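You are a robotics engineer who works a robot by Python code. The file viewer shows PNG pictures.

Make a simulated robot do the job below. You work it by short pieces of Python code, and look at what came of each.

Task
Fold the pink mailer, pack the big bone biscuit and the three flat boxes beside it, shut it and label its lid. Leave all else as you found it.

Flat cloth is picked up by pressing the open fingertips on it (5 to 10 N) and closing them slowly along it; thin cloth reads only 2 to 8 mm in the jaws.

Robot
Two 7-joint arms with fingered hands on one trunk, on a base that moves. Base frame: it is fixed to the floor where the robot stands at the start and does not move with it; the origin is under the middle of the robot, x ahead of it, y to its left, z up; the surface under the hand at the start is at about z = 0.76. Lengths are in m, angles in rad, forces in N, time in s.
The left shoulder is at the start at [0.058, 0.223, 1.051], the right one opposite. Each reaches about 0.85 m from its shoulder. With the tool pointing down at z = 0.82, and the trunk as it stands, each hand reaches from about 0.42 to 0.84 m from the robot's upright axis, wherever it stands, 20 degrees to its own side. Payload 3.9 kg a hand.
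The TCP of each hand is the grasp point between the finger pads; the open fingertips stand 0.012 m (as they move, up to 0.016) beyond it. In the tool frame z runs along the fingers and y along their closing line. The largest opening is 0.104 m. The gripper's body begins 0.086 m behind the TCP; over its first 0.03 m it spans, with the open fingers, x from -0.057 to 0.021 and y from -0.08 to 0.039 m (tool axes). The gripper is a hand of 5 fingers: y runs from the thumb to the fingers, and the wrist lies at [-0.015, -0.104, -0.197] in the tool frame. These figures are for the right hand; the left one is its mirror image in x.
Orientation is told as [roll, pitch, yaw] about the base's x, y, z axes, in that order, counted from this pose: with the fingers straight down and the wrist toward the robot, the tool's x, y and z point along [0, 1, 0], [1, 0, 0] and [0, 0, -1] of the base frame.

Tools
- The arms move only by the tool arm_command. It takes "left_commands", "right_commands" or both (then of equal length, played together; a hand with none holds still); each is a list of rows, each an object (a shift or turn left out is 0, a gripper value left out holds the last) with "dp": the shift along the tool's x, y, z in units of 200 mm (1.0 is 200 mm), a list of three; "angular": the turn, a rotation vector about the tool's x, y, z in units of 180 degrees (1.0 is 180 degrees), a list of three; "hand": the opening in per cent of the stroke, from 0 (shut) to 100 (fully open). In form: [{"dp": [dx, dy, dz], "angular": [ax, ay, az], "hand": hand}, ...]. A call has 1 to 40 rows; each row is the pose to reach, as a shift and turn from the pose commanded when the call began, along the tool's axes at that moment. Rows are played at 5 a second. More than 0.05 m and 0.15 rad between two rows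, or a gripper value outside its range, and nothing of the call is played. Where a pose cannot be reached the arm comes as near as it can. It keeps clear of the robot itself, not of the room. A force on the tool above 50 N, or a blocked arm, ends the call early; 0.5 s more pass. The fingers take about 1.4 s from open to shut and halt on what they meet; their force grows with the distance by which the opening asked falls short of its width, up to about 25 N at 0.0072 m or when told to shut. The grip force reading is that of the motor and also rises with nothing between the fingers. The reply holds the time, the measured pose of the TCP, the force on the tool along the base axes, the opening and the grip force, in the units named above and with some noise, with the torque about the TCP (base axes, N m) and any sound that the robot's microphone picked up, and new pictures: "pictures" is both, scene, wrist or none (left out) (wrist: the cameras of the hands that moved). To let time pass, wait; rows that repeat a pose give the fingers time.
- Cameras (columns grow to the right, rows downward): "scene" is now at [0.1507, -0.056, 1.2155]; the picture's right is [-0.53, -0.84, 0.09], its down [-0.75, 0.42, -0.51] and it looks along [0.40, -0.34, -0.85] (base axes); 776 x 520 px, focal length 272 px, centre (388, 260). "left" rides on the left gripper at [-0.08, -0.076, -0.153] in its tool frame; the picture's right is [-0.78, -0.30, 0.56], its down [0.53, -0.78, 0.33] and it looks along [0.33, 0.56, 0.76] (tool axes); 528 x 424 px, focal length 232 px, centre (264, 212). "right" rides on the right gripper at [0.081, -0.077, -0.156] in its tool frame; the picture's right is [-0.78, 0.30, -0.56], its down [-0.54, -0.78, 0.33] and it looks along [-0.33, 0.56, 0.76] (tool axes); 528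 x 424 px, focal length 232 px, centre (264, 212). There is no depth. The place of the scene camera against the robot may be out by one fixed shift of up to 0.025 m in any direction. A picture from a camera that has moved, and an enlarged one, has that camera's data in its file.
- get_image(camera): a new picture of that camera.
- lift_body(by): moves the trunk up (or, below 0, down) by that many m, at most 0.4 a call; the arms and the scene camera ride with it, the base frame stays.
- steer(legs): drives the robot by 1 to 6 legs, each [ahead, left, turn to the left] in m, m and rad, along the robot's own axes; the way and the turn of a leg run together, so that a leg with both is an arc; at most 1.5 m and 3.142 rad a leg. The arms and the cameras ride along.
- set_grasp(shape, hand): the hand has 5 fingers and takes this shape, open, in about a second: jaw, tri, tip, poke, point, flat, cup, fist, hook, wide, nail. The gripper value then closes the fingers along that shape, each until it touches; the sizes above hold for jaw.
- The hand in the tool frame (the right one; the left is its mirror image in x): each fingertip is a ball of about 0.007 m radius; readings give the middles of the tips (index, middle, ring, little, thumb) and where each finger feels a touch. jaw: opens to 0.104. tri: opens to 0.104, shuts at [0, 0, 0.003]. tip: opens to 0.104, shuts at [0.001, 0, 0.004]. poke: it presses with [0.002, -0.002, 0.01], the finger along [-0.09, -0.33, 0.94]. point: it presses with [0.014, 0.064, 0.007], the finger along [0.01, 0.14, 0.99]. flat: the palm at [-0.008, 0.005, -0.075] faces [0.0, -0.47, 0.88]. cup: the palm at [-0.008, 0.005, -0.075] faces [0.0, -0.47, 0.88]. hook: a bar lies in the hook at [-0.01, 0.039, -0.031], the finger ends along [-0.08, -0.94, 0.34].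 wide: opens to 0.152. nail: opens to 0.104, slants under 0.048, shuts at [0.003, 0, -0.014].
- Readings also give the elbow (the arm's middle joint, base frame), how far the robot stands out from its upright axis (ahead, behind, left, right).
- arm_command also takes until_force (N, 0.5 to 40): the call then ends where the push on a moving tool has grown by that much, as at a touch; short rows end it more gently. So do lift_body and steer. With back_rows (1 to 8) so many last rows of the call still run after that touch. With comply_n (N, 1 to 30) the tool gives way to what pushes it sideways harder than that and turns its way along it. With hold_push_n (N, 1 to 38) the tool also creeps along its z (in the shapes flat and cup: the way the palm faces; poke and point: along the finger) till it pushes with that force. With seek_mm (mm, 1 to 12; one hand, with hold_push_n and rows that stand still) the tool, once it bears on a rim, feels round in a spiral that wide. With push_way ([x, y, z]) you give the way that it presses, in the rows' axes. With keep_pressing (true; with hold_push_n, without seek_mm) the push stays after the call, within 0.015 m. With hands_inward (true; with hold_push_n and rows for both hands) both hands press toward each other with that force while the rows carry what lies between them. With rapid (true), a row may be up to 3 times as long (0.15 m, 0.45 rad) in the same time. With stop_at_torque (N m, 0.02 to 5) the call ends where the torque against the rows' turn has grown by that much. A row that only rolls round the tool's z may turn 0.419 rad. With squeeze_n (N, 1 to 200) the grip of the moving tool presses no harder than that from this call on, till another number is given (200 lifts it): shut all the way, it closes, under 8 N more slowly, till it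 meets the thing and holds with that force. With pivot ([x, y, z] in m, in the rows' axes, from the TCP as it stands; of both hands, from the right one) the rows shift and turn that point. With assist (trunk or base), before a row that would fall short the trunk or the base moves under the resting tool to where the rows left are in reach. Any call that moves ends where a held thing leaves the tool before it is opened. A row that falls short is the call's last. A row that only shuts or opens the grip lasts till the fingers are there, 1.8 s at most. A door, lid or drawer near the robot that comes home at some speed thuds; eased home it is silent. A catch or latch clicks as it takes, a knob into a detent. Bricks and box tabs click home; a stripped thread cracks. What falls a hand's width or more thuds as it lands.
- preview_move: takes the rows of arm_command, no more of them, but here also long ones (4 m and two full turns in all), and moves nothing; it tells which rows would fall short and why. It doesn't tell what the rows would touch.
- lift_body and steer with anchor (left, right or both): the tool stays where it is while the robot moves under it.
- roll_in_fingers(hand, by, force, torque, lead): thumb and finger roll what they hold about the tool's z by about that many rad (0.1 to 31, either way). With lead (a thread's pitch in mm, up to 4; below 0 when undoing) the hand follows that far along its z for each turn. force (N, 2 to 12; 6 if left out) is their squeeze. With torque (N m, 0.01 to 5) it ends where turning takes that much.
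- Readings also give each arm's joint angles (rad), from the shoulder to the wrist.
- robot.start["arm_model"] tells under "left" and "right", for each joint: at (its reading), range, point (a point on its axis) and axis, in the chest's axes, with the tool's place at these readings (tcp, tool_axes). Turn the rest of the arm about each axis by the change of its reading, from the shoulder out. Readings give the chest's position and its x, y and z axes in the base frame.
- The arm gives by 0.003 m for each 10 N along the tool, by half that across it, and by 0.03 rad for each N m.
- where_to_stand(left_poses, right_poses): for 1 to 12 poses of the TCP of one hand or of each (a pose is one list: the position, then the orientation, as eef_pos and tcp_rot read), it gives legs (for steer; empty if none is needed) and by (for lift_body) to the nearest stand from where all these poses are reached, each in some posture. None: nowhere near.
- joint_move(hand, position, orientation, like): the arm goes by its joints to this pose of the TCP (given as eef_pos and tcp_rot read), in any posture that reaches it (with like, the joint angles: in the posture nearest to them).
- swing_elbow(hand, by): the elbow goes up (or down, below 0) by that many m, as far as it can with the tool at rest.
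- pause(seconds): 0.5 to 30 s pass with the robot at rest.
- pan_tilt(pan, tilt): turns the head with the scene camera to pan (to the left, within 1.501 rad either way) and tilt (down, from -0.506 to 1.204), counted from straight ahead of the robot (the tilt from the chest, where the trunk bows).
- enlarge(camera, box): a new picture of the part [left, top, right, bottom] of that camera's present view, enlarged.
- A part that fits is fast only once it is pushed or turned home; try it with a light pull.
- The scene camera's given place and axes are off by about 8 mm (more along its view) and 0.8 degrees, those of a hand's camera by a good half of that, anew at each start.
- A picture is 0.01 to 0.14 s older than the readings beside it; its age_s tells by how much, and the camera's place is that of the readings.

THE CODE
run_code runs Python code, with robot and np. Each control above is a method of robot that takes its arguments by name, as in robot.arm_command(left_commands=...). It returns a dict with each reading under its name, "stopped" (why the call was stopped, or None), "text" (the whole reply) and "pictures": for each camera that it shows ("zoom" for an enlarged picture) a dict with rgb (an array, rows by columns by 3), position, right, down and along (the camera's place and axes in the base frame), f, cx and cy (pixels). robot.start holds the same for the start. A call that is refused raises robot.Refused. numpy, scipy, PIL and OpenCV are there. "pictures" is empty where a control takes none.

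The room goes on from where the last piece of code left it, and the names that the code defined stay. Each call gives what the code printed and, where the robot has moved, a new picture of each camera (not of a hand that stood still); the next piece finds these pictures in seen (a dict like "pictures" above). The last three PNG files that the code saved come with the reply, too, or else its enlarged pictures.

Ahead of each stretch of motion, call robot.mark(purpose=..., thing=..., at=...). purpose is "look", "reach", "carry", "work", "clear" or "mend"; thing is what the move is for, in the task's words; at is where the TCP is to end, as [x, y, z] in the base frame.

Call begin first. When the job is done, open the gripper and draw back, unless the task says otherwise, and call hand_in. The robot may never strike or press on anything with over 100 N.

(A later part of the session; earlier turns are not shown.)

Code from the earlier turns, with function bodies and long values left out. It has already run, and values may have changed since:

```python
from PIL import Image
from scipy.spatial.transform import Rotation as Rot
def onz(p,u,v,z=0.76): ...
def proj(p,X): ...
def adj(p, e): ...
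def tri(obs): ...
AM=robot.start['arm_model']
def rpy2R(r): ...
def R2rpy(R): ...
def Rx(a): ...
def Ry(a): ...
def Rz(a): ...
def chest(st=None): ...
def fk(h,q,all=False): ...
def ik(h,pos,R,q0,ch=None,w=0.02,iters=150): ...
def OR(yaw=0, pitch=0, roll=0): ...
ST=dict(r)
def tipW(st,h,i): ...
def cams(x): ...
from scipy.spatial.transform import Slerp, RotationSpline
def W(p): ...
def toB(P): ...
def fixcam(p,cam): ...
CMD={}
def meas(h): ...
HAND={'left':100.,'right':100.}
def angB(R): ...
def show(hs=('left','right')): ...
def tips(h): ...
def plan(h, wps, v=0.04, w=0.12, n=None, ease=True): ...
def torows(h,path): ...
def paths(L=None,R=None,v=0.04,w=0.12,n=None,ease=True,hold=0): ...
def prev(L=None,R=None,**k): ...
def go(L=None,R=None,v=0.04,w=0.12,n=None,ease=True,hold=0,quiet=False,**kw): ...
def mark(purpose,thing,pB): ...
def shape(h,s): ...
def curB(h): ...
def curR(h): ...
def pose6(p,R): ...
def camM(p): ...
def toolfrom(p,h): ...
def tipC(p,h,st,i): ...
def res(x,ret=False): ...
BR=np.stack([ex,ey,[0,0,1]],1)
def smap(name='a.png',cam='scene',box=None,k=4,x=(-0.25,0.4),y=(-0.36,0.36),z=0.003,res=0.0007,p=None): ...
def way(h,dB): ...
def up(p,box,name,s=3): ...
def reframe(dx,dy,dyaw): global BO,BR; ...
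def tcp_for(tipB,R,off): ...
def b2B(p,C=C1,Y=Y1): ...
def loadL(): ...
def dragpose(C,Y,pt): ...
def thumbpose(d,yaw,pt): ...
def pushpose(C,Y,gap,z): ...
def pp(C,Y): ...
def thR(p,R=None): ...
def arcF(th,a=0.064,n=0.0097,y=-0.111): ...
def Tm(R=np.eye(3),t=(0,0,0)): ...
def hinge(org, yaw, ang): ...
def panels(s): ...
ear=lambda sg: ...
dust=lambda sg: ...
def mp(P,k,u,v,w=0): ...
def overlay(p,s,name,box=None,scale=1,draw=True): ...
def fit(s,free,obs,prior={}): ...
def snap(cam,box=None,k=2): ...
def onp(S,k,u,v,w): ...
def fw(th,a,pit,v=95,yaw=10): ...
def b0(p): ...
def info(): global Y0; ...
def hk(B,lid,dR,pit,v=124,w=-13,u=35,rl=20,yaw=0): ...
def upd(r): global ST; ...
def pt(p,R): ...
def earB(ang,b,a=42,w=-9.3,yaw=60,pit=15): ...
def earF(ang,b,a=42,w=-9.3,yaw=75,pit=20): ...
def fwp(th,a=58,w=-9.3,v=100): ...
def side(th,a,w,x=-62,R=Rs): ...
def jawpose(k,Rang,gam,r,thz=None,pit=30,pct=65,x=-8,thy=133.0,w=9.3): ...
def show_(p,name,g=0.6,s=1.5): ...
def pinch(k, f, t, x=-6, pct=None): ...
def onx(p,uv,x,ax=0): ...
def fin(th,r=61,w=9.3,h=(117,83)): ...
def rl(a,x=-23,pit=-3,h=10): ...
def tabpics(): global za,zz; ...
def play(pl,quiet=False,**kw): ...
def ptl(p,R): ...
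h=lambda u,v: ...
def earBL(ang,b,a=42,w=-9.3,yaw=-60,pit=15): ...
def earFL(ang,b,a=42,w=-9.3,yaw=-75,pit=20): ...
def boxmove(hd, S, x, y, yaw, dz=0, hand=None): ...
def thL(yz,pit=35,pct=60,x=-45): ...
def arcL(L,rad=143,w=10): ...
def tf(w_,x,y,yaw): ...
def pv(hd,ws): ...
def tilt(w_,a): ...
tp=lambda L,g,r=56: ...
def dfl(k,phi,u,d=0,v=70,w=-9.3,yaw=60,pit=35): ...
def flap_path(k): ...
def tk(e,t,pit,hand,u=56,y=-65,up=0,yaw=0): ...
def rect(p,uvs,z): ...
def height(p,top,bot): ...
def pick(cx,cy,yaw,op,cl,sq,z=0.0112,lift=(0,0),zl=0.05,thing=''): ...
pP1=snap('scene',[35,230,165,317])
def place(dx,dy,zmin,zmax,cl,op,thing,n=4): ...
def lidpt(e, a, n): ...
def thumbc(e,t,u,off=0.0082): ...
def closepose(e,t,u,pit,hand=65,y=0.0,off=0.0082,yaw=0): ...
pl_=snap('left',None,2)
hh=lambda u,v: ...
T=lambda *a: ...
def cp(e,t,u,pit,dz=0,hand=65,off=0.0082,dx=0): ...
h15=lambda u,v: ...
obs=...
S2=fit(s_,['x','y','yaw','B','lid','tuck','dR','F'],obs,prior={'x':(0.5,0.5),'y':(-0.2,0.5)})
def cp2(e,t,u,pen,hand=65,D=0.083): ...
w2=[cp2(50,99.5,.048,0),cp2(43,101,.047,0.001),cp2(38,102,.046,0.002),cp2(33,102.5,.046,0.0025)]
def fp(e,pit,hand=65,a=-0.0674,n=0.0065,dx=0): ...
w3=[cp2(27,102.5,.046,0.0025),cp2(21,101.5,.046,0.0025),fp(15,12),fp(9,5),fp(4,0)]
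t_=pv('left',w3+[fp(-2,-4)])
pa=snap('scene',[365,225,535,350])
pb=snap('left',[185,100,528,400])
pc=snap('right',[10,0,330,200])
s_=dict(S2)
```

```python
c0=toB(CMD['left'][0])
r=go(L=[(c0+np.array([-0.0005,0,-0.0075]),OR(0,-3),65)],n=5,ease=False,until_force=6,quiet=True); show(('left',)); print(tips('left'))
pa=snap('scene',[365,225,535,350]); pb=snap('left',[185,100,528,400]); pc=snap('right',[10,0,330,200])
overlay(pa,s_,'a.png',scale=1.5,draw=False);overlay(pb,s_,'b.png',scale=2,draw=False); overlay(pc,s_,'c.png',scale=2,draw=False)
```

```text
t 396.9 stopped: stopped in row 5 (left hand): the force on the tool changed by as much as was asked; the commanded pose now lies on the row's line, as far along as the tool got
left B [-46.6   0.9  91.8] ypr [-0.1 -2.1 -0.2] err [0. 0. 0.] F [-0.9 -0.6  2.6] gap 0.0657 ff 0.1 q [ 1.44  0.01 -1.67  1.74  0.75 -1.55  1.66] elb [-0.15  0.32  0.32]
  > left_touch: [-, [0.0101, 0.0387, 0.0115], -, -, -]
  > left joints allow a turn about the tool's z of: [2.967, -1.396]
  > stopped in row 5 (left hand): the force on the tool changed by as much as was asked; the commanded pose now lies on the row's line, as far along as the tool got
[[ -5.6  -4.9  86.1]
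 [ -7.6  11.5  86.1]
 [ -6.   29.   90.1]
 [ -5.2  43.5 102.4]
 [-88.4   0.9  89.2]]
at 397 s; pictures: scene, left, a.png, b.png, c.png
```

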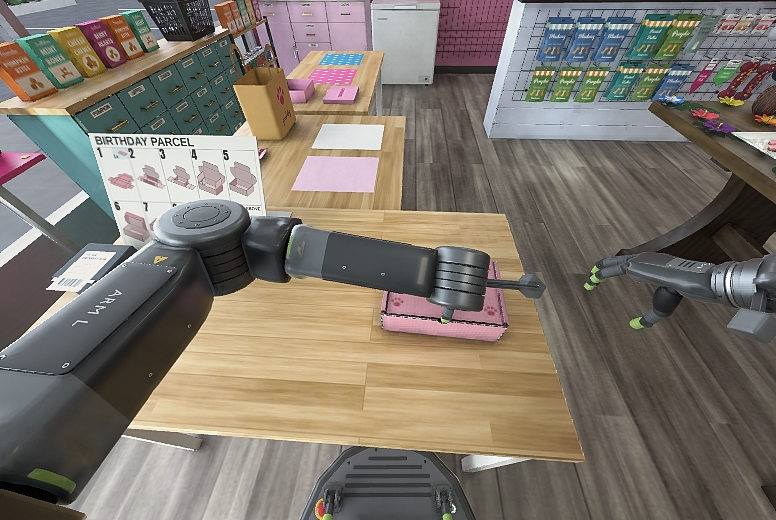

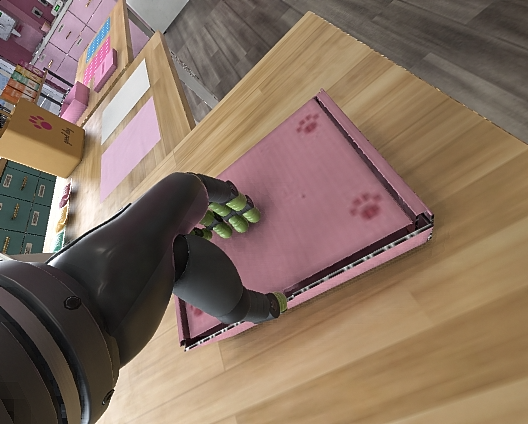

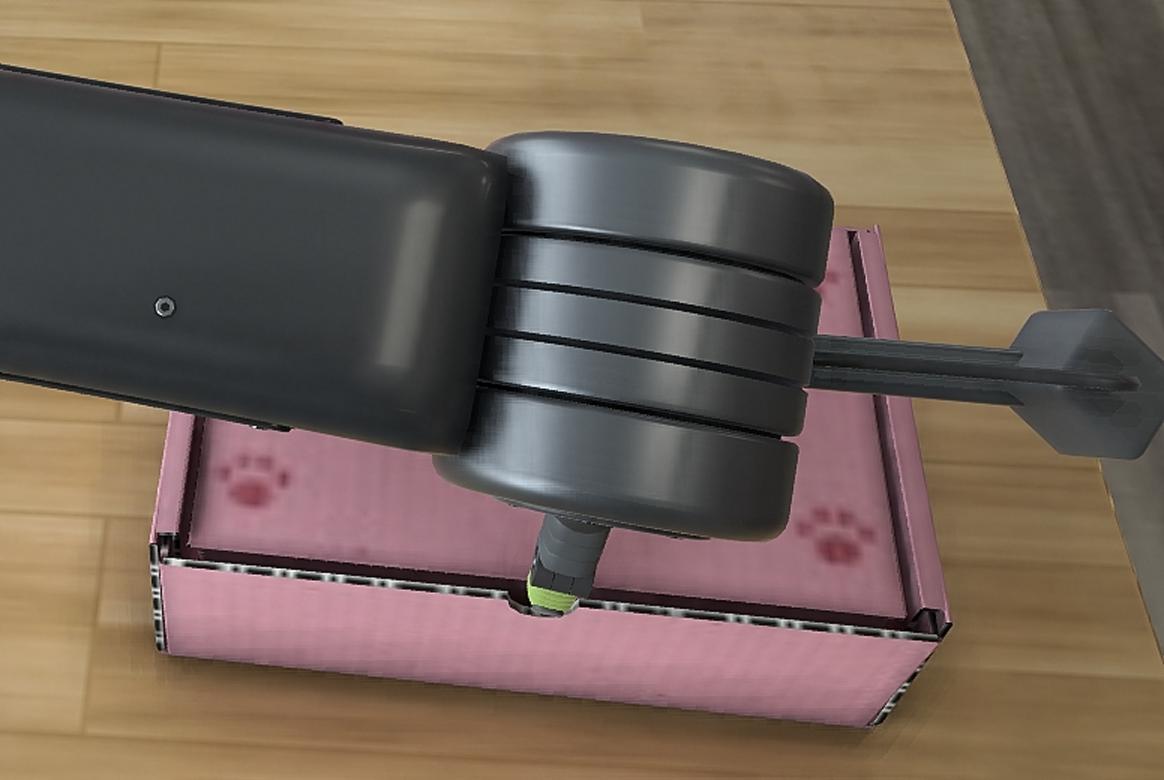

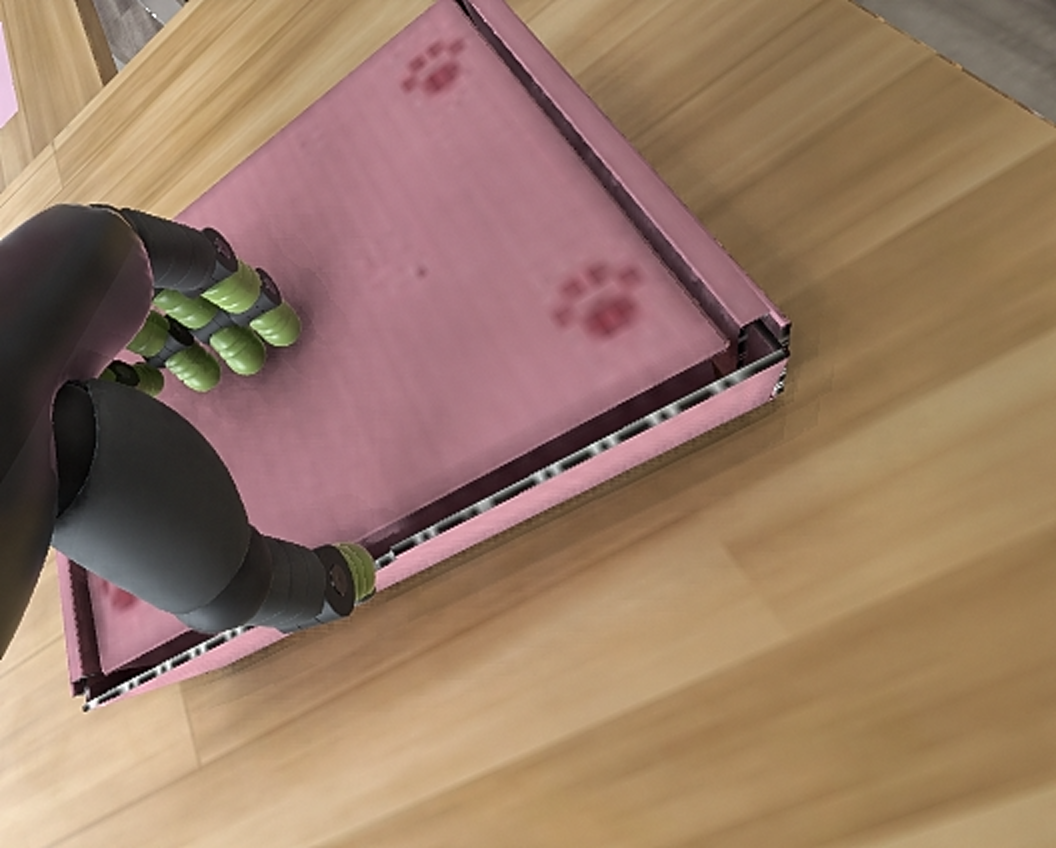

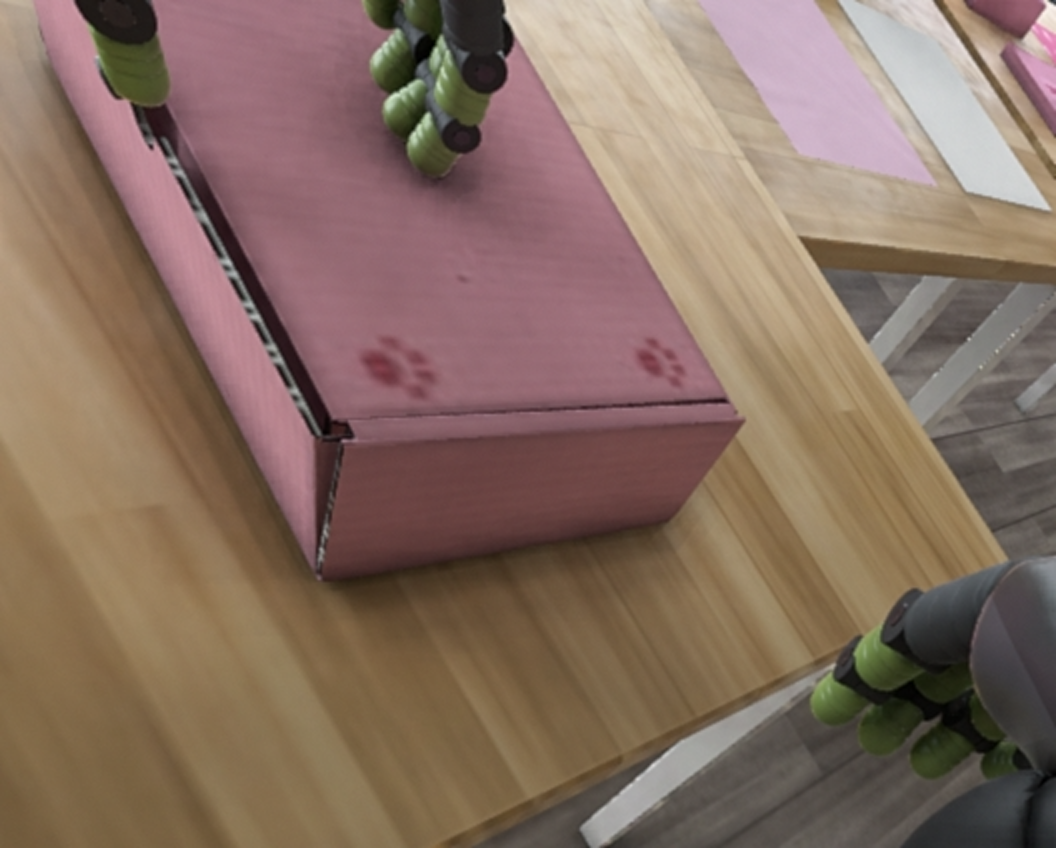

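```python
c0=toB(CMD['left'][0])
mark('clear',"mailer's lid",c0+np.array([0,0,0.025]))
r=go(L=[(c0+np.array([0,0,0.025]),OR(0,0),65)],n=5,quiet=True); show(('left',)); print(tips('left'))
pa=snap('scene',[365,225,535,350]); pb=snap('left',[185,100,528,400]); pc=snap('right',[10,0,330,200])
overlay(pa,s_,'a.png',scale=1.5,draw=False);overlay(pb,s_,'b.png',scale=2,draw=False); overlay(pc,s_,'c.png',scale=2,draw=False)
```

```text
t 398.3 stopped: None
left B [-46.9   0.9 116.2] ypr [ 0.1 -0.3  0.2] err [-0.3 -0.  -0.6] F [-0.1  0.   1. ] gap 0.0666 ff 0.0 q [ 1.47  0.01 -1.64  1.78  0.76 -1.6   1.66] elb [-0.14  0.32  0.33]
  > left joints allow a turn about the tool's z of: [3.142, -1.396]
[[ -5.7  -4.8 111.8]
 [ -5.7  11.5 112.1]
 [ -6.4  29.1 116. ]
 [ -6.   43.4 128.3]
 [-88.6   0.7 112.3]]
at 398 s; pictures: scene, left, a.png, b.png, c.png
```

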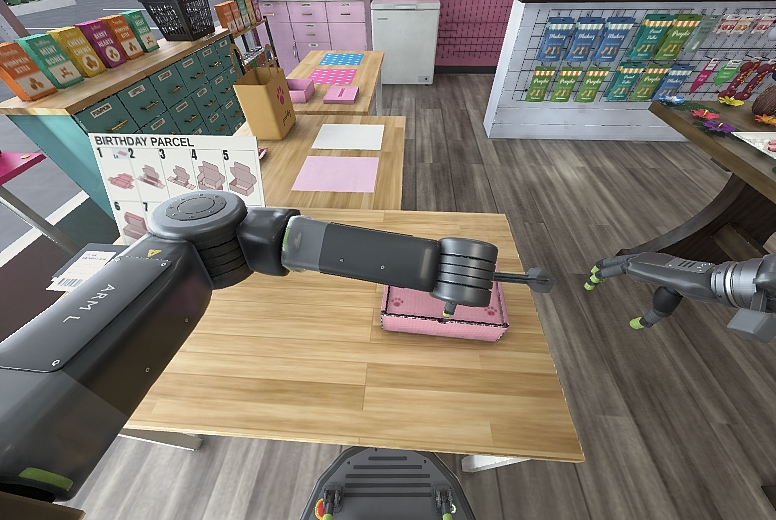

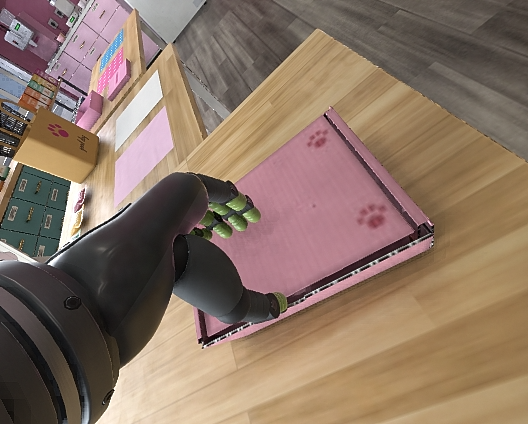

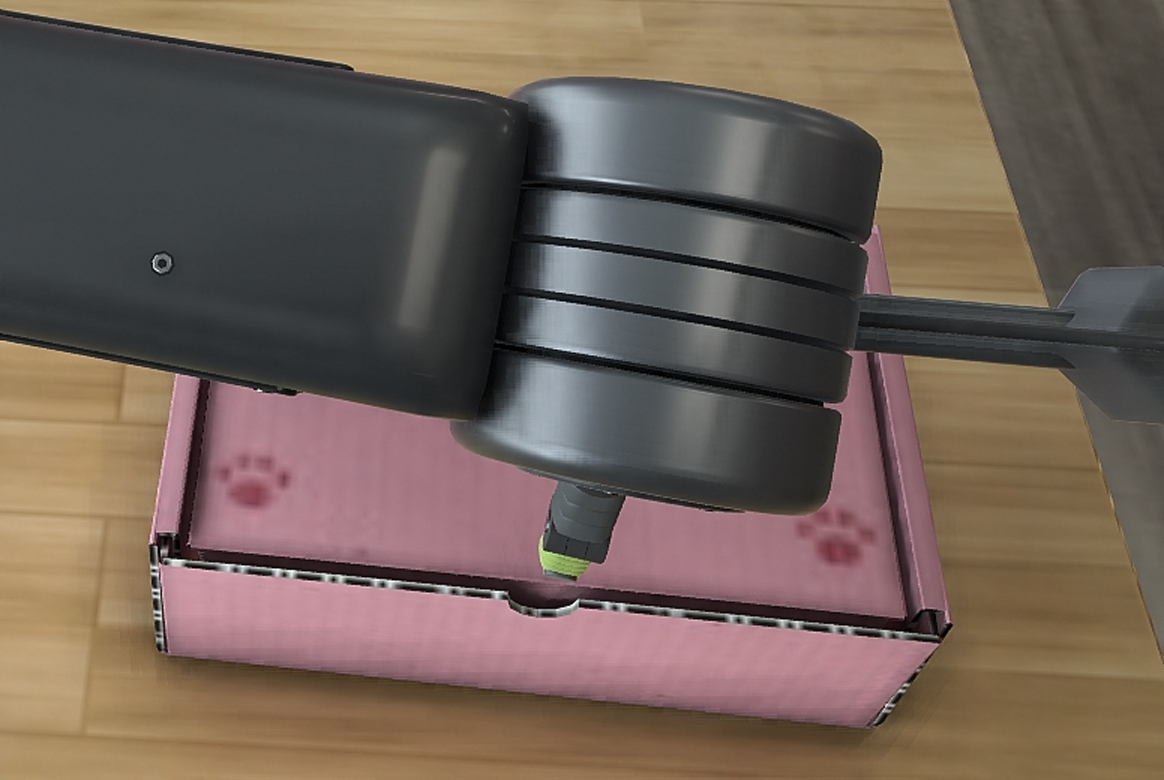

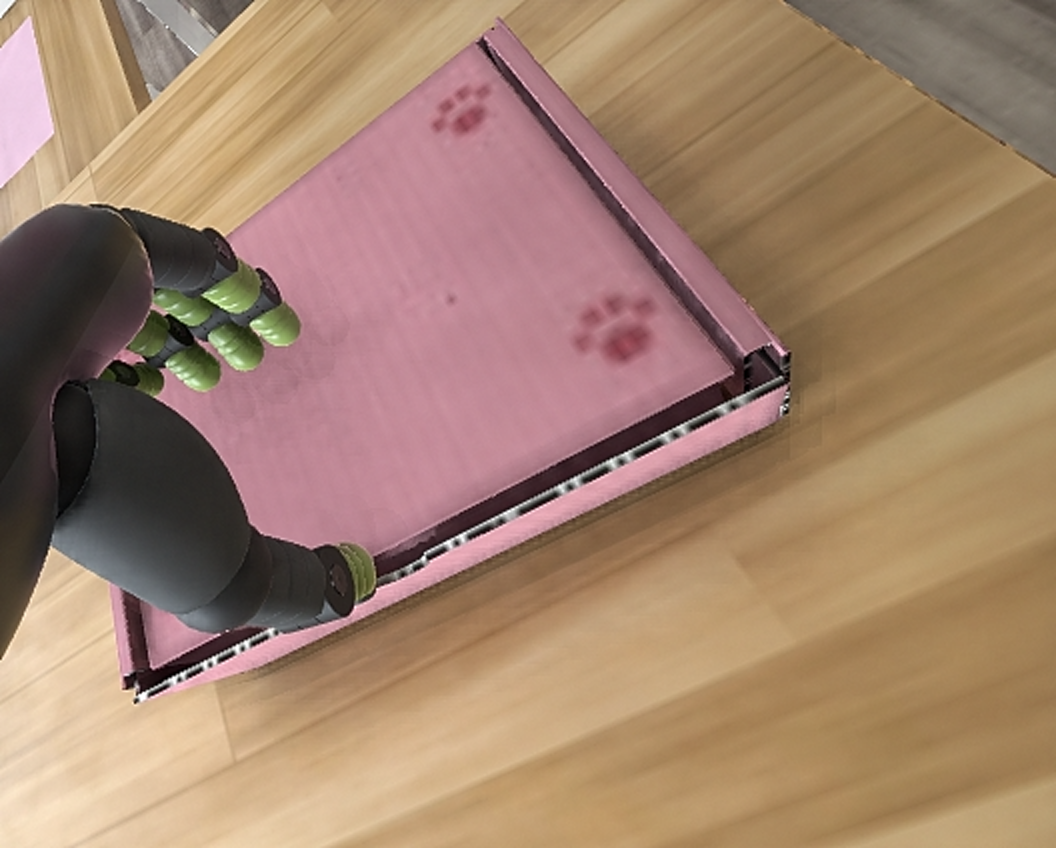

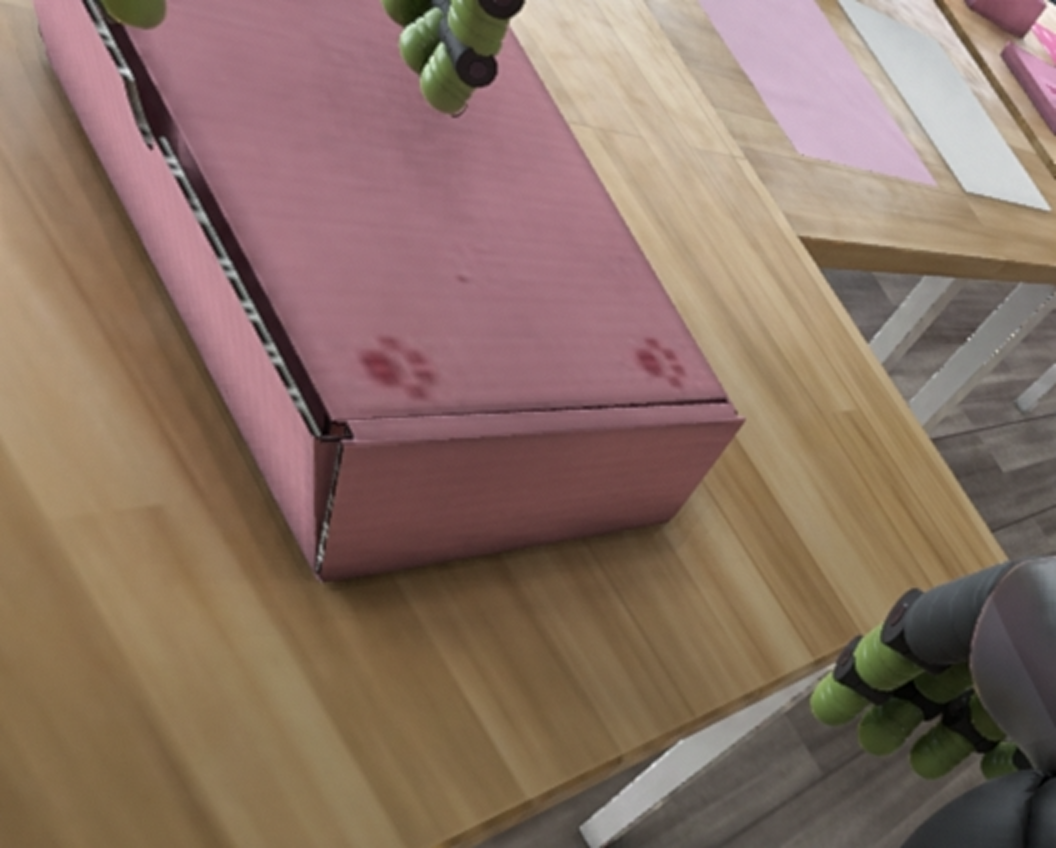

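```python
def hgt(p,top,bot):
    B_=toB(onz(p,*bot,0.7595)); zs=np.arange(0,160,0.25); d=[np.linalg.norm((toB(onz(p,*top,0.7595+z/1000))-B_)[:2]) for z in zs]; i=int(np.argmin(d)); return zs[i],round(1000*d[i],1),np.round(1000*B_,1)
print(hgt(pP1,(397,311),(538,414))); print(hgt(pP1,(590,104),(705,214))); print(hgt(pP1,(116,292),(272,396)))
for z in (55,60,65,70,75):
    print(z); rect(pP1,[(326,136),(496,145),(271,378),(80,365)],z); rect(pP1,[(333,91),(590,104),(397,311),(116,292)],z)
print(1000*toB(pP1['position']))
# the left camera saw the printer too
Image.fromarray(pl_['rgb']).save('a.png') if False else None
print(robot.start['text'][:3000] if 'text' in robot.start else robot.start.keys())
```

```text
(np.float64(72.25), np.float64(0.4), array([-65.1, 768.6,  -0.5]))
(np.float64(73.25), np.float64(0.4), array([ 42. , 771.1,  -0.5]))
(np.float64(71.25), np.float64(1.7), array([-68.8, 887.4,  -0.5]))
55
c [-30.8 856.5] a 78.6 -88.1 b 118.8 -178.5
c [ -1.2 854.1] a 120.4 -88.2 b 111.0 -178.0
60
c [-34.  848.9] a 77.9 -88.1 b 117.6 -178.5
c [ -4.6 846.5] a 119.3 -88.2 b 109.9 -178.0
65
c [-37.1 841.3] a 77.1 -88.1 b 116.4 -178.5
c [ -8.  838.9] a 118.1 -88.2 b 108.8 -178.0
70
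c [-40.2 833.7] a 76.3 -88.1 b 115.3 -178.5
c [-11.5 831.3] a 116.9 -88.2 b 107.7 -178.0
75
c [-43.3 826. ] a 75.6 -88.1 b 114.1 -178.5
c [-14.9 823.7] a 115.7 -88.2 b 106.6 -178.0
[-350.8541   75.6909  567.4072]
time: 0.0
left_eef_pos: [0.5009, -0.0576, 0.9338]
left_tcp_rot: [0.003, 0.002, 0.0]
left_contact_force: [-0.2, 0.2, -0.1]
left_moment: [-0.01, 0.0, 0.01]
left_finger_gap: 0.1039
left_finger_force: 0.0
left_shape: jaw
left_fingertips: [[-0.006, 0.0578, 0.0025], [0.0113, 0.0588, 0.0037], [0.0282, 0.06, -0.0002], [0.0433, 0.0574, -0.0197], [0.0001, -0.0585, 0.0025]]
left_joint angles: [1.47, 0.037, -1.026, 1.747, 0.637, -2.009, 1.216]
left_elbow: [0.3772, 0.2173, 0.9722]
right_eef_pos: [0.3543, -0.4716, 0.954]
right_tcp_rot: [0.002, -0.001, -0.001]
right_contact_force: [-0.5, 0.2, 0.1]
right_moment: [0.03, -0.03, 0.0]
right_finger_gap: 0.1037
right_finger_force: 0.0
right_shape: jaw
right_fingertips: [[0.0062, 0.0573, 0.0034], [-0.0111, 0.0594, 0.0042], [-0.028, 0.0591, -0.0002], [-0.0425, 0.0572, -0.0189], [0.0005, -0.0583, 0.0023]]
right_joint angles: [0.878, 2.204, -0.74, 2.136, 1.922, -0.747, 0.14]
right_elbow: [-0.05, -0.4956, 1.1989]
trunk travel left (down, up): [-0.175, 0.216]
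robot x, y, heading: [-0.0006, 0.0008, -0.001]
stands out: [0.576, 0.424, 0.287, 0.569]
chest position: [0.0188, -0.0019, 1.0574]
chest axes: [[0.9859, 0.0004, -0.1673], [0.0, 1.0, 0.0023], [0.1673, -0.0022, 0.9859]]
head pan, tilt: [-0.571, 0.887]
at 398 s; pictures: none, as the robot has not moved
```

```python
for nm,uv in [('bar FL',(111,311)),('bar FR',(357,322)),('bar BR',(369,311)),('lab NL',(80,365)),('lab NR',(271,378)),('lab FL',(326,136)),('lab FR',(496,145))]:
    print(nm,np.round(1000*toB(onz(pP1,*uv,0.832)),1))
def pvf(hd,ws):
    return robot.preview_move(**{hd+'_commands':torows(hd,[(W(w_[0]),BR@w_[1],w_[2] if len(w_)>2 and w_[2] is not None else HAND[hd]) for w_ in ws])})['text']
for yw in (2,15,30):
  for th in (50,60):
    ws=[((-0.08,0.2,0.14),OR(0,15),50),((-0.13,0.55,0.12),OR(yw,40),40),((-0.135,0.82,0.082),OR(yw,th),30),((-0.085,0.83,0.073),OR(yw,th),30)]
    print(yw,th,pvf('left',ws)[:600]); print()
print(robot.start['arm_model']['left'])
```

```text
bar FL [-76.4 878.3  72. ]
bar FR [-71.2 779.4  72. ]
bar BR [-66. 779.  72.]
lab NL [-100.   867.4   72. ]
lab NR [-97.7 790.8  72. ]
lab FL [ 14.6 869.9  72. ]
lab FR [ 17.3 794.5  72. ]
2 50 left hand would fall short: row 2 (row 2: joint 4 at its end (1 is at the shoulder); short by 0.287 m and 0.367 rad; another posture of the arm reaches the last pose; with assist the robot looks for a place from which the rows are in reach)
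left fingertips at the last pose, as now bent (base frame): [[0.639, 0.209, 0.862], [0.647, 0.224, 0.862], [0.651, 0.241, 0.865], [0.649, 0.258, 0.874], [0.592, 0.237, 0.8]]

2 60 left hand would fall short: row 2, 3, 4 (row 2: joint 4 at its end (1 is at the shoulder); short by 0.287 m and 0.367 rad; the last pose is in reach with the trunk moved by -0.1 m; with assist the robot looks for a place from which the rows are in reach)
left fingertips at the last pose, as now bent (base frame): [[0.635, 0.211, 0.867], [0.642, 0.226, 0.867], [0.646, 0.243, 0.869], [0.643, 0.261, 0.876], [0.598, 0.234, 0.796]]

15 50 left hand would fall short: row 2, 3 (row 2: joint 4 at its end (1 is at the shoulder); short by 0.285 m and 0.419 rad; another posture of the arm reaches the last pose; with assist the robot looks for a place from which the rows are in reach)
left fingertips at the last pose, as now bent (base frame): [[0.643, 0.215, 0.862], [0.646, 0.231, 0.863], [0.647, 0.248, 0.865], [0.641, 0.265, 0.874], [0.591, 0.232, 0.8]]

15 60 left hand would fall short: row 2, 3 (row 2: joint 4 at its end (1 is at the shoulder); short by 0.285 m and 0.419 rad; another posture of the arm reaches the last pose; with assist the robot looks for a place from which the rows are in reach)
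left fingertips at the last pose, as now bent (base frame): [[0.638, 0.216, 0.867], [0.641, 0.232, 0.867], [0.641, 0.25, 0.869], [0.634, 0.266, 0.876], [0.597, 0.23, 0.796]]

30 50 left hand would fall short: row 2, 3 (row 2: joint 4 at its end (1 is at the shoulder); short by 0.277 m and 0.524 rad; another posture of the arm reaches the last pose; with assist the robot looks for a place from which the rows are in reach)
left fingertips at the last pose, as now bent (base frame): [[0.645, 0.222, 0.862], [0.644, 0.239, 0.863], [0.64, 0.256, 0.865], [0.631, 0.27, 0.874], [0.59, 0.225, 0.8]]

30 60 left hand would fall short: row 2, 3 (row 2: joint 4 at its end (1 is at the shoulder); short by 0.277 m and 0.524 rad; another posture of the arm reaches the last pose; with assist the robot looks for a place from which the rows are in reach)
left fingertips at the last pose, as now bent (base frame): [[0.64, 0.222, 0.867], [0.639, 0.239, 0.867], [0.634, 0.255, 0.869], [0.623, 0.27, 0.876], [0.596, 0.226, 0.796]]

{'at': [1.47044, 0.037, -1.02695, 1.7469, 0.63687, -2.00922, 1.21597], 'range': [[-1.15192, 2.96706], [-0.40143, 2.56563], [-2.56563, 2.56563], [0.03491, 2.51327], [-2.86234, 2.86234], [-2.00713, 2.00713], [-3.00197, 3.00197]], 'point': [[0.0391, 0.1559, 0.0002], [0.0392, 0.2254, 0.0], [0.1369, 0.229, -0.0098], [0.3666, 0.2203, -0.0223], [0.3775, 0.136, 0.0281], [0.3584, -0.0382, 0.1357], [0.3983, -0.0383, 0.0979]], 'axis': [[-0.0004, -1.0, 0.0022], [0.0995, 0.0022, 0.995], [-0.9944, -0.0365, 0.0995], [-0.0662, -0.5189, -0.8523], [0.0929, 0.8472, -0.523], [-0.6441, -0.3495, -0.6804], [-0.7269, 0.0025, 0.6868]], 'slides': [False, False, False, False, False, False, False], 'tcp': [0.4943, -0.0538, -0.0413], 'tool_axes': [[0.0003, 1.0, -0.0033], [0.9859, 0.0002, 0.1672],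 [0.1672, -0.0033, -0.9859]]}
at 398 s; pictures: scene
```

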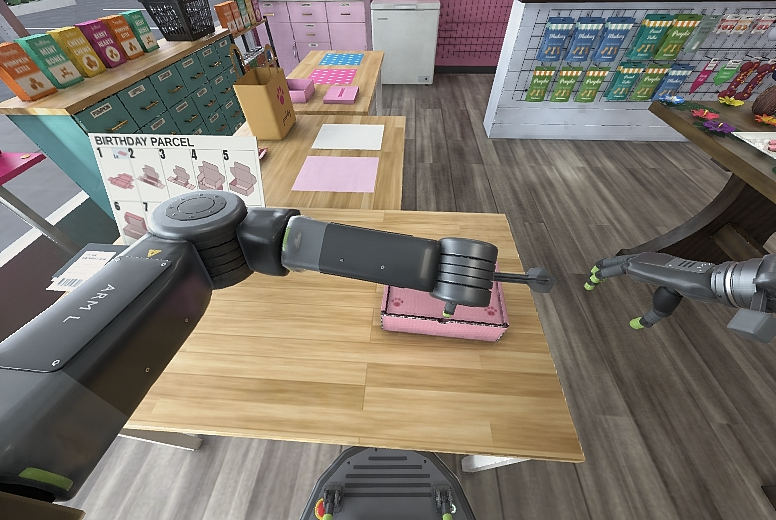

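```python
lim=np.array(AM['left']['range']); rng=np.random.default_rng(0)
def chs(dx=0,dy=0,dz=0,dh=0):
    cp_,cR=chest(); ax=np.array([*ST['robot x, y, heading'][:2],0]); Rh=Rz(dh)
    return (ax+Rh@(cp_-ax)+BR@np.array([dx,dy,dz]),Rh@cR)
def sols(hd,pB,R_,ch,n=14):
    lim=np.array(AM[hd]['range']); out=[]
    for i in range(n):
        q0=np.array(ST[hd+'_joint angles']) if i==0 else rng.uniform(lim[:,0],lim[:,1])*0.7
        q,ep,er,P=ik(hd,W(pB),BR@R_,q0,ch,iters=70)
        if ep<0.002 and er<0.01 and not any(np.abs(q-o[0]).max()<0.5 for o in out): out.append((q,np.min(np.minimum(q-lim[:,0],lim[:,1]-q)),1000*toB(P[3]),1000*toB(P[5])))
    return sorted(out,key=lambda o:-o[1])
import time; t0=time.time()
for dy,dz in ((0,0),(0,-0.06),(0.15,0)):
    ch=chs(0,dy,dz)
    for nm,pB,R_ in (('pick55',(-0.085,0.83,0.073),OR(2,55)),('place55',(-0.045,0,0.10),OR(0,55))):
        for o in sols('left',pB,R_,ch,8)[:3]: print(dy,dz,nm,np.round(o[0],2),round(o[1],2),np.round(o[2]),np.round(o[3]))
print(time.time()-t0)
```

```text
0 0 pick55 [ 0.56  0.88  0.71  0.27 -1.19  1.24  1.21] 0.24 [-392.  570.  216.] [-307.  837.  101.]
0 0 pick55 [ 0.5   0.95  0.19  0.27 -0.61  1.18  1.16] 0.24 [-402.  576.  222.] [-307.  837.  101.]
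0 0 pick55 [ 0.54  1.05 -0.62  0.27  0.2   1.16  1.04] 0.24 [-406.  585.  237.] [-307.  837.  101.]
0 0 place55 [ 0.37  0.02 -1.31  1.77 -1.22 -1.26  1.32] 0.42 [-364.  296.   72.] [-266.   15.  128.]
0 0 place55 [-0.   -0.16 -0.96  1.77  1.64  0.83 -1.92] 0.25 [-469.  231.   62.] [-266.   15.  127.]
0 -0.06 pick55 [ 0.17  1.17 -0.13  0.71  0.04  0.92  1.15] 0.67 [-471.  601.  197.] [-307.  837.  101.]
0 -0.06 pick55 [ 0.5   0.76  1.    0.71  1.59 -1.25 -1.59] 0.67 [-392.  547.  124.] [-307.  837.  101.]
0 -0.06 place55 [ 0.42 -0.02 -1.28  1.9  -1.12 -1.32  1.13] 0.38 [-347.  286.   18.] [-266.   15.  128.]
0.15 0 pick55 [-0.17  0.61  0.57  1.4  -0.84  0.65  1.48] 0.98 [-535.  639.  124.] [-307.  837.  101.]
0.15 0 pick55 [-0.37  0.95  0.24  1.4   0.2   0.51  0.78] 0.78 [-560.  709.  206.] [-307.  837.  101.]
0.15 0 pick55 [ 0.13  0.33  0.93  1.4   1.67 -1.03 -1.43] 0.73 [-451.  571.   80.] [-307.  837.  101.]
3.7435495853424072
at 398 s; pictures: none, as the robot has not moved
```

```python
def ORL(yaw,pit,sw):  # pinch plane as OR(yaw,pit); hand swung by sw about the closing line (+ = wrist to the right)
    return OR(yaw,pit)@Ry(sw)
for sw in (15,-15): print(sw,np.round(1000*ORL(0,60,sw)@np.array([0.015,-0.104,-0.197])))
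def chain(hd,ws,q0=None,ch=None,steps=4):
    q=np.array(ST[hd+'_joint angles']) if q0 is None else q0; p0=toB(CMD[hd][0]); R0_=curR(hd)
    for w_ in ws:
        sl=Slerp([0,1],Rot.from_matrix([R0_,w_[1]]))
        for u in np.arange(1,steps+1)/steps:
            q,ep,er,P=ik(hd,W(p0+u*(np.array(w_[0])-p0)),BR@sl(u).as_matrix(),q,ch,w=0.004,iters=30)
        p0=np.array(w_[0]); R0_=w_[1]
        print(np.round(1000*p0),np.round(q,2),'e %.1f %.2f'%(1000*ep,er),'elb',np.round(1000*toB(P[3])),'wr',np.round(1000*toB(P[5])))
    return q
SW=15 if (ORL(0,60,15)@np.array([0,-0.104,-0.197]))[1]<0 else -15
wo=[((-0.025,0.17,0.135),ORL(0,22,0),60),((-0.03,0.38,0.13),ORL(0,40,SW*0.3),45),((-0.09,0.58,0.115),ORL(1,52,SW*0.7),38),((-0.142,0.72,0.095),ORL(1.7,58,SW),35),((-0.142,0.83,0.08),ORL(1.7,60,SW),35)]
wp=[((-0.086,0.83,0.073),ORL(1.7,60,SW),35)]
wb=[((-0.10,0.83,0.12),ORL(1.7,60,SW),0),((-0.10,0.72,0.155),ORL(1.7,60,SW),0),((-0.04,0.5,0.16),ORL(1,60,SW),0),((-0.02,0.3,0.165),ORL(0,60,SW),0),((-0.035,0.1,0.165),ORL(0,62,SW),0),((-0.04,0,0.15),ORL(0,65,SW),0),((-0.04,0,0.105),ORL(0,68,SW),0)]
chain('left',wo+wp+wb)
print(pvf('left',wo+wp)[:500]); print(pvf('left',wo+wp+wb)[:500])
```

```text
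15 [-220.  -36.    7.]
-15 [-213.   65.    3.]
[-25. 170. 135.] [ 1.47  0.54 -1.8   2.23  0.23 -1.53  1.72] e 0.0 0.00 elb [-202.  483.  331.] wr [-196.  185.  279.]
[-30. 380. 130.] [ 1.17  1.24 -1.74  2.29 -0.47 -1.06  1.78] e 0.0 0.00 elb [-395.  613.  325.] wr [-237.  379.  214.]
[-90. 580. 115.] [ 0.84  1.61 -1.66  1.98 -1.23 -0.95  2.53] e 0.0 0.00 elb [-502.  624.  376.] wr [-309.  555.  154.]
[-142.  720.   95.] [ 0.64  1.6  -1.64  1.54 -1.46 -1.16  3.  ] e 0.0 0.00 elb [-501.  624.  373.] wr [-361.  677.  109.]
[-142.  830.   80.] [ 0.58  1.41 -1.58  0.95 -1.62 -1.19  3.  ] e 16.7 0.44 elb [-470.  620.  320.] wr [-362.  786.   90.]
[-86. 830.  73.] [ 0.8   1.28 -1.75  0.81 -1.62 -1.11  3.  ] e 17.6 0.47 elb [-432.  613.  298.] wr [-306.  786.   84.]
[-100.  830.  120.] [ 0.94  1.45 -1.82  1.02 -1.65 -1.05  3.  ] e 15.9 0.42 elb [-463.  624.  342.] wr [-320.  786.  130.]
[-100.  720.  155.] [ 0.85  1.66 -1.64  1.62 -1.46 -0.99  2.96] e 0.0 0.00 elb [-513.  623.  388.] wr [-319.  677.  162.]
[-40. 500. 160.] [ 0.8   1.41 -1.49  2.13 -1.01 -1.16  2.11] e 0.0 0.00 elb [-456.  622.  331.] wr [-260.  460.  167.]
[-20. 300. 165.] [ 0.69  0.84 -1.37  2.24 -0.94 -1.45  1.49] e 0.0 0.00 elb [-355.  543.  196.] wr [-241.  263.  172.]
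[-35. 100. 165.] [ 0.5   0.16 -1.33  1.96 -1.25 -1.5   1.14] e 0.0 0.00 elb [-331.  347.   89.] wr [-256.   63.  164.]
[-40.   0. 150.] [ 0.39 -0.14 -1.32  1.62 -1.48 -1.43  1.23] e 0.0 0.00 elb [-354.  246.   80.] wr [-260.  -37.  138.]
[-40.   0. 105.] [ 0.33 -0.14 -1.32  1.46 -1.6  -1.41  1.42] e 0.0 0.00 elb [-370.  246.   74.] wr [-259.  -37.   81.]
left hand would fall short: row 5, 6 (row 5: joint 3, 7 at its end (1 is at the shoulder); short by 0.1 m and 0.035 rad; another posture of the arm reaches the last pose; with assist the robot looks for a place from which the rows are in reach)
left fingertips at the last pose, as now bent (base frame): [[0.635, 0.212, 0.866], [0.639, 0.228, 0.869], [0.639, 0.245, 0.873], [0.632, 0.261, 0.882], [0.597, 0.236, 0.796]]
left hand would fall short: row 5, 6, 7, 8 (row 5: joint 3, 7 at its end (1 is at the shoulder); short by 0.1 m and 0.035 rad; another posture of the arm reaches the last pose; with assist the robot looks for a place from which the rows are in reach)
left fingertips at the last pose, as now bent (base frame): [[0.3, -0.549, 0.9], [0.303, -0.533, 0.901], [0.303, -0.516, 0.905], [0.296, -0.499, 0.911], [0.272, -0.529, 0.824]]
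at 398 s; pictures: scene
```

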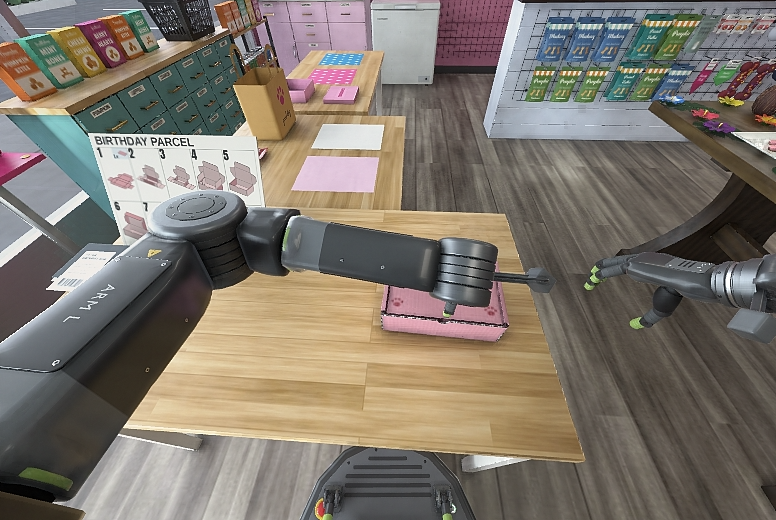

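```python
wo=[((-0.06,0.17,0.13),ORL(0,0,0),60),((-0.075,0.45,0.13),ORL(0,0,0),45),((-0.11,0.64,0.12),ORL(1,10,SW*0.3),38),((-0.142,0.74,0.10),ORL(1.7,35,SW*0.7),35),((-0.142,0.83,0.08),ORL(1.7,60,SW),35)]
wp=[((-0.086,0.83,0.073),ORL(1.7,60,SW),35)]
wb=[((-0.10,0.83,0.12),ORL(1.7,60,SW),0),((-0.10,0.76,0.19),ORL(1.7,38,SW),0),((-0.06,0.62,0.19),ORL(1,14,SW),0),((-0.02,0.42,0.19),ORL(0,10,SW*0.5),0),((-0.015,0.25,0.19),ORL(0,22,SW*0.5),0),((-0.03,0.1,0.19),ORL(0,45,SW),0),((-0.04,0,0.155),ORL(0,62,SW),0),((-0.04,0,0.105),ORL(0,68,SW),0)]
chain('left',wo+wp+wb)
print(pvf('left',wo+wp)[:300]); print(pvf('left',wo+wp+wb)[:300])
```

```text
[-60. 170. 130.] [ 1.54  0.55 -1.67  2.18  0.77 -1.48  1.58] e 0.0 0.00 elb [-199.  485.  354.] wr [-164.  185.  327.]
[-75. 450. 130.] [ 1.49  1.41 -1.61  2.14  1.   -0.93  0.81] e 0.0 0.00 elb [-433.  624.  372.] wr [-179.  465.  327.]
[-110.  640.  120.] [ 1.31  1.72 -1.57  1.84  1.34 -0.44  0.15] e 0.0 0.00 elb [-534.  619.  393.] wr [-247.  637.  297.]
[-142.  740.  100.] [ 0.97  1.76 -1.68  1.59  1.35  0.48  0.12] e 0.0 0.00 elb [-540.  617.  407.] wr [-340.  713.  201.]
[-142.  830.   80.] [ 0.67  1.39 -1.71  0.93  1.55  1.21  0.31] e 0.0 0.00 elb [-464.  620.  318.] wr [-361.  787.   87.]
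[-86. 830.  73.] [ 0.65  1.27 -1.51  0.78  1.42  1.07  0.34] e 0.0 0.00 elb [-439.  611.  287.] wr [-305.  787.   80.]
[-100.  830.  120.] [ 0.59  1.44 -1.39  1.    1.41  1.01  0.29] e 0.0 0.00 elb [-471.  622.  331.] wr [-319.  787.  127.]
[-100.  760.  190.] [ 0.68  1.82 -1.21  1.62  1.51  0.34  0.02] e 0.0 0.00 elb [-536.  614.  439.] wr [-301.  718.  279.]
[-60. 620. 190.] [-0.34  2.4  -0.42  1.96  2.64  0.33 -0.52] e 0.0 0.00 elb [-387.  537.  594.] wr [-208.  581.  353.]
[-20. 420. 190.] [-0.51  2.57 -0.1   2.19  2.86  0.48 -0.37] e 21.0 0.19 elb [-325.  496.  602.] wr [-182.  448.  340.]
[-15. 250. 190.] [-1.14  2.48  1.01  2.51  2.86  1.52 -1.25] e 165.3 0.76 elb [-238.  515.  470.] wr [-245.  240.  343.]
[-30. 100. 190.] [-1.15  2.57  1.24  2.42  2.86  2.01 -1.52] e 300.2 0.59 elb [-220.  491.  477.] wr [-226.  202.  387.]
[-40.   0. 155.] [-1.15  2.57  1.19  2.32  2.62  2.01 -1.76] e 426.0 0.57 elb [-219.  492.  476.] wr [-194.  206.  378.]
[-40.   0. 105.] [-1.15  2.57  1.12  1.98  0.9   2.01 -3.  ] e 544.8 2.25 elb [-219.  492.  474.] wr [-92. 235. 377.]
every row is in reach
left fingertips at the last pose, as now bent (base frame): [[0.635, 0.212, 0.866], [0.639, 0.228, 0.869], [0.639, 0.245, 0.873], [0.632, 0.261, 0.882], [0.597, 0.236, 0.796]]
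left hand would fall short: row 13, 14 (row 13: joint 2, 6 at its end (1 is at the shoulder); short by 0.069 m and 0.192 rad; another posture of the arm reaches the last pose; with assist the robot looks for a place from which the rows are in reach)
left fingertips at the last pose, as now bent (bas
at 398 s; pictures: scene
```

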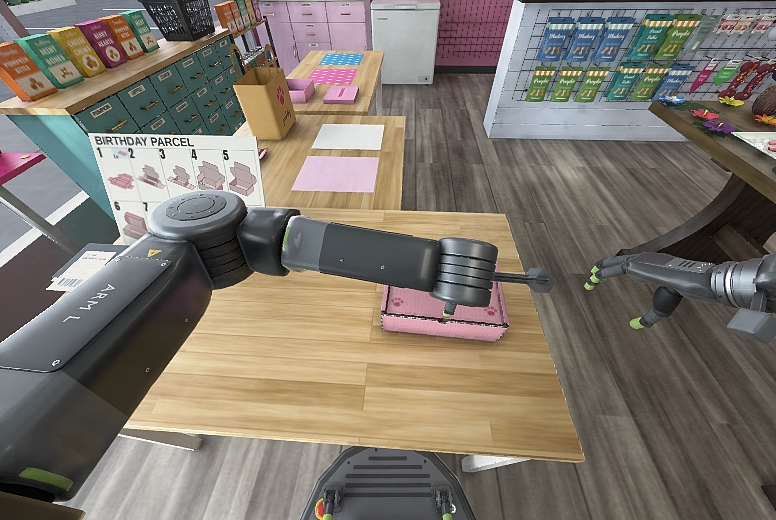

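```python
def mkwb(z=0.15,p1=50,p2=8,x2=-0.11):
    return [((-0.095,0.83,0.135),ORL(1.7,60,SW),0),((-0.12,0.73,z),ORL(1.7,p1,SW*0.8),0),((x2,0.64,z),ORL(1,p2,SW*0.3),0),((-0.07,0.45,z+0.01),ORL(0,0,0),0),((-0.04,0.25,0.185),ORL(0,10,0),0),((-0.035,0.09,0.2),ORL(0,38,SW*0.7),0),((-0.04,0,0.18),ORL(0,60,SW),0),((-0.04,0,0.105),ORL(0,66,SW),0)]
for a_ in [(0.15,50,8,-0.11),(0.15,42,5,-0.11),(0.14,45,5,-0.12)]:
    print(a_,pvf('left',wo+wp+mkwb(*a_)).split('\n')[0][:250])
chain('left',wo+wp+mkwb());
```

```text
(0.15, 50, 8, -0.11) left hand would fall short: row 12, 13, 14 (row 12: joint 1, 2 at its end (1 is at the shoulder); short by 0.122 m and 0.401 rad; another posture of the arm reaches the last pose; with assist the robot looks for a place from which the rows are in rea
(0.15, 42, 5, -0.11) left hand would fall short: row 13, 14 (row 13: joint 2, 6 at its end (1 is at the shoulder); short by 0.04 m and 0.157 rad; another posture of the arm reaches the last pose; with assist the robot looks for a place from which the rows are in reach)
(0.14, 45, 5, -0.12) left hand would fall short: row 13, 14 (row 13: joint 2, 6 at its end (1 is at the shoulder); short by 0.04 m and 0.157 rad; another posture of the arm reaches the last pose; with assist the robot looks for a place from which the rows are in reach)
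[-60. 170. 130.] [ 1.54  0.55 -1.67  2.18  0.77 -1.48  1.58] e 0.0 0.00 elb [-199.  485.  354.] wr [-164.  185.  327.]
[-75. 450. 130.] [ 1.49  1.41 -1.61  2.14  1.   -0.93  0.81] e 0.0 0.00 elb [-433.  624.  372.] wr [-179.  465.  327.]
[-110.  640.  120.] [ 1.31  1.72 -1.57  1.84  1.34 -0.44  0.15] e 0.0 0.00 elb [-534.  619.  393.] wr [-247.  637.  297.]
[-142.  740.  100.] [ 0.97  1.76 -1.68  1.59  1.35  0.48  0.12] e 0.0 0.00 elb [-540.  617.  407.] wr [-340.  713.  201.]
[-142.  830.   80.] [ 0.67  1.39 -1.71  0.93  1.55  1.21  0.31] e 0.0 0.00 elb [-464.  620.  318.] wr [-361.  787.   87.]
[-86. 830.  73.] [ 0.65  1.27 -1.51  0.78  1.42  1.07  0.34] e 0.0 0.00 elb [-439.  611.  287.] wr [-305.  787.   80.]
[-95. 830. 135.] [ 0.62  1.47 -1.38  1.04  1.4   0.98  0.29] e 0.0 0.00 elb [-475.  623.  340.] wr [-314.  787.  142.]
[-120.  730.  150.] [ 0.56  1.76 -1.36  1.64  1.61  0.82 -0.04] e 0.0 0.00 elb [-522.  619.  422.] wr [-336.  697.  196.]
[-110.  640.  150.] [-0.05  2.06 -0.55  1.85  2.04 -0.05 -0.17] e 0.0 0.00 elb [-469.  593.  526.] wr [-241.  637.  331.]
[-70. 450. 160.] [-0.47  2.57 -0.18  2.14  2.85  0.2  -0.33] e 9.6 0.09 elb [-334.  497.  608.] wr [-182.  476.  346.]
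[-40. 250. 185.] [-0.5   2.57  0.29  2.43  2.86  0.81 -0.44] e 91.8 0.54 elb [-324.  490.  608.] wr [-213.  333.  374.]
[-35.  90. 200.] [-1.15  2.57  1.35  2.5   2.86  2.01 -1.58] e 312.9 0.76 elb [-220.  491.  479.] wr [-254.  198.  408.]
[-40.   0. 180.] [-1.15  2.57  1.18  2.31  2.86  2.01 -1.47] e 382.4 0.37 elb [-219.  492.  475.] wr [-190.  207.  376.]
[-40.   0. 105.] [-1.15  2.57  1.12  1.99  0.89  2.01 -3.  ] e 545.4 2.27 elb [-219.  492.  474.] wr [-96. 233. 376.]
at 398 s; pictures: scene
```

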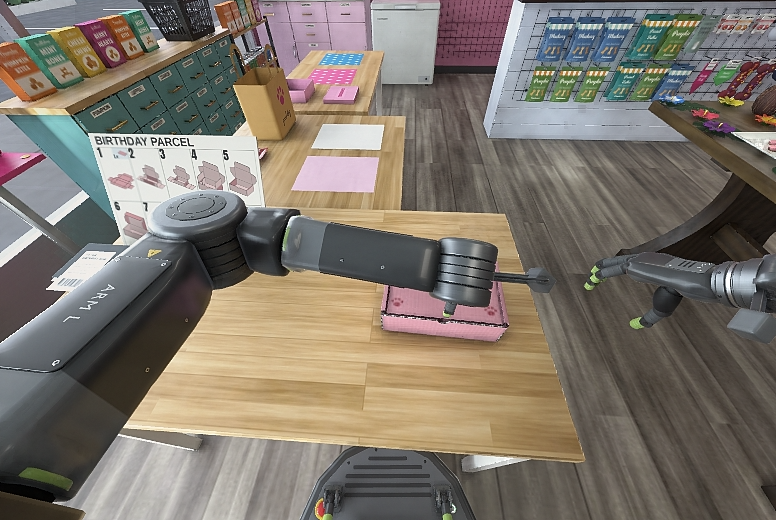

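```python
for sw in (SW,0,-SW):
  for th in (50,60,66):
    print(sw,th,pvf('left',[((-0.035,0.09,0.2),ORL(0,38,sw*0.7),0),((-0.04,0,0.18),ORL(0,th,sw),0),((-0.04,0,0.105),ORL(0,th,sw),0)]).split('\n')[0][:200])
r=robot.where_to_stand(left_poses=[[*W((-0.086,0.83,0.073)),*R2rpy(BR@ORL(1.7,60,0))],[*W((-0.04,0,0.105)),*R2rpy(BR@ORL(0,62,0))]]); print(r['text'])
```

```text
15 50 every row is in reach
15 60 every row is in reach
15 66 every row is in reach
0 50 every row is in reach
0 60 every row is in reach
0 66 every row is in reach
-15 50 every row is in reach
-15 60 every row is in reach
-15 66 every row is in reach
legs: [[0.0, 0.075, 0.0]]
by: -0.1
at 398 s; pictures: scene
```

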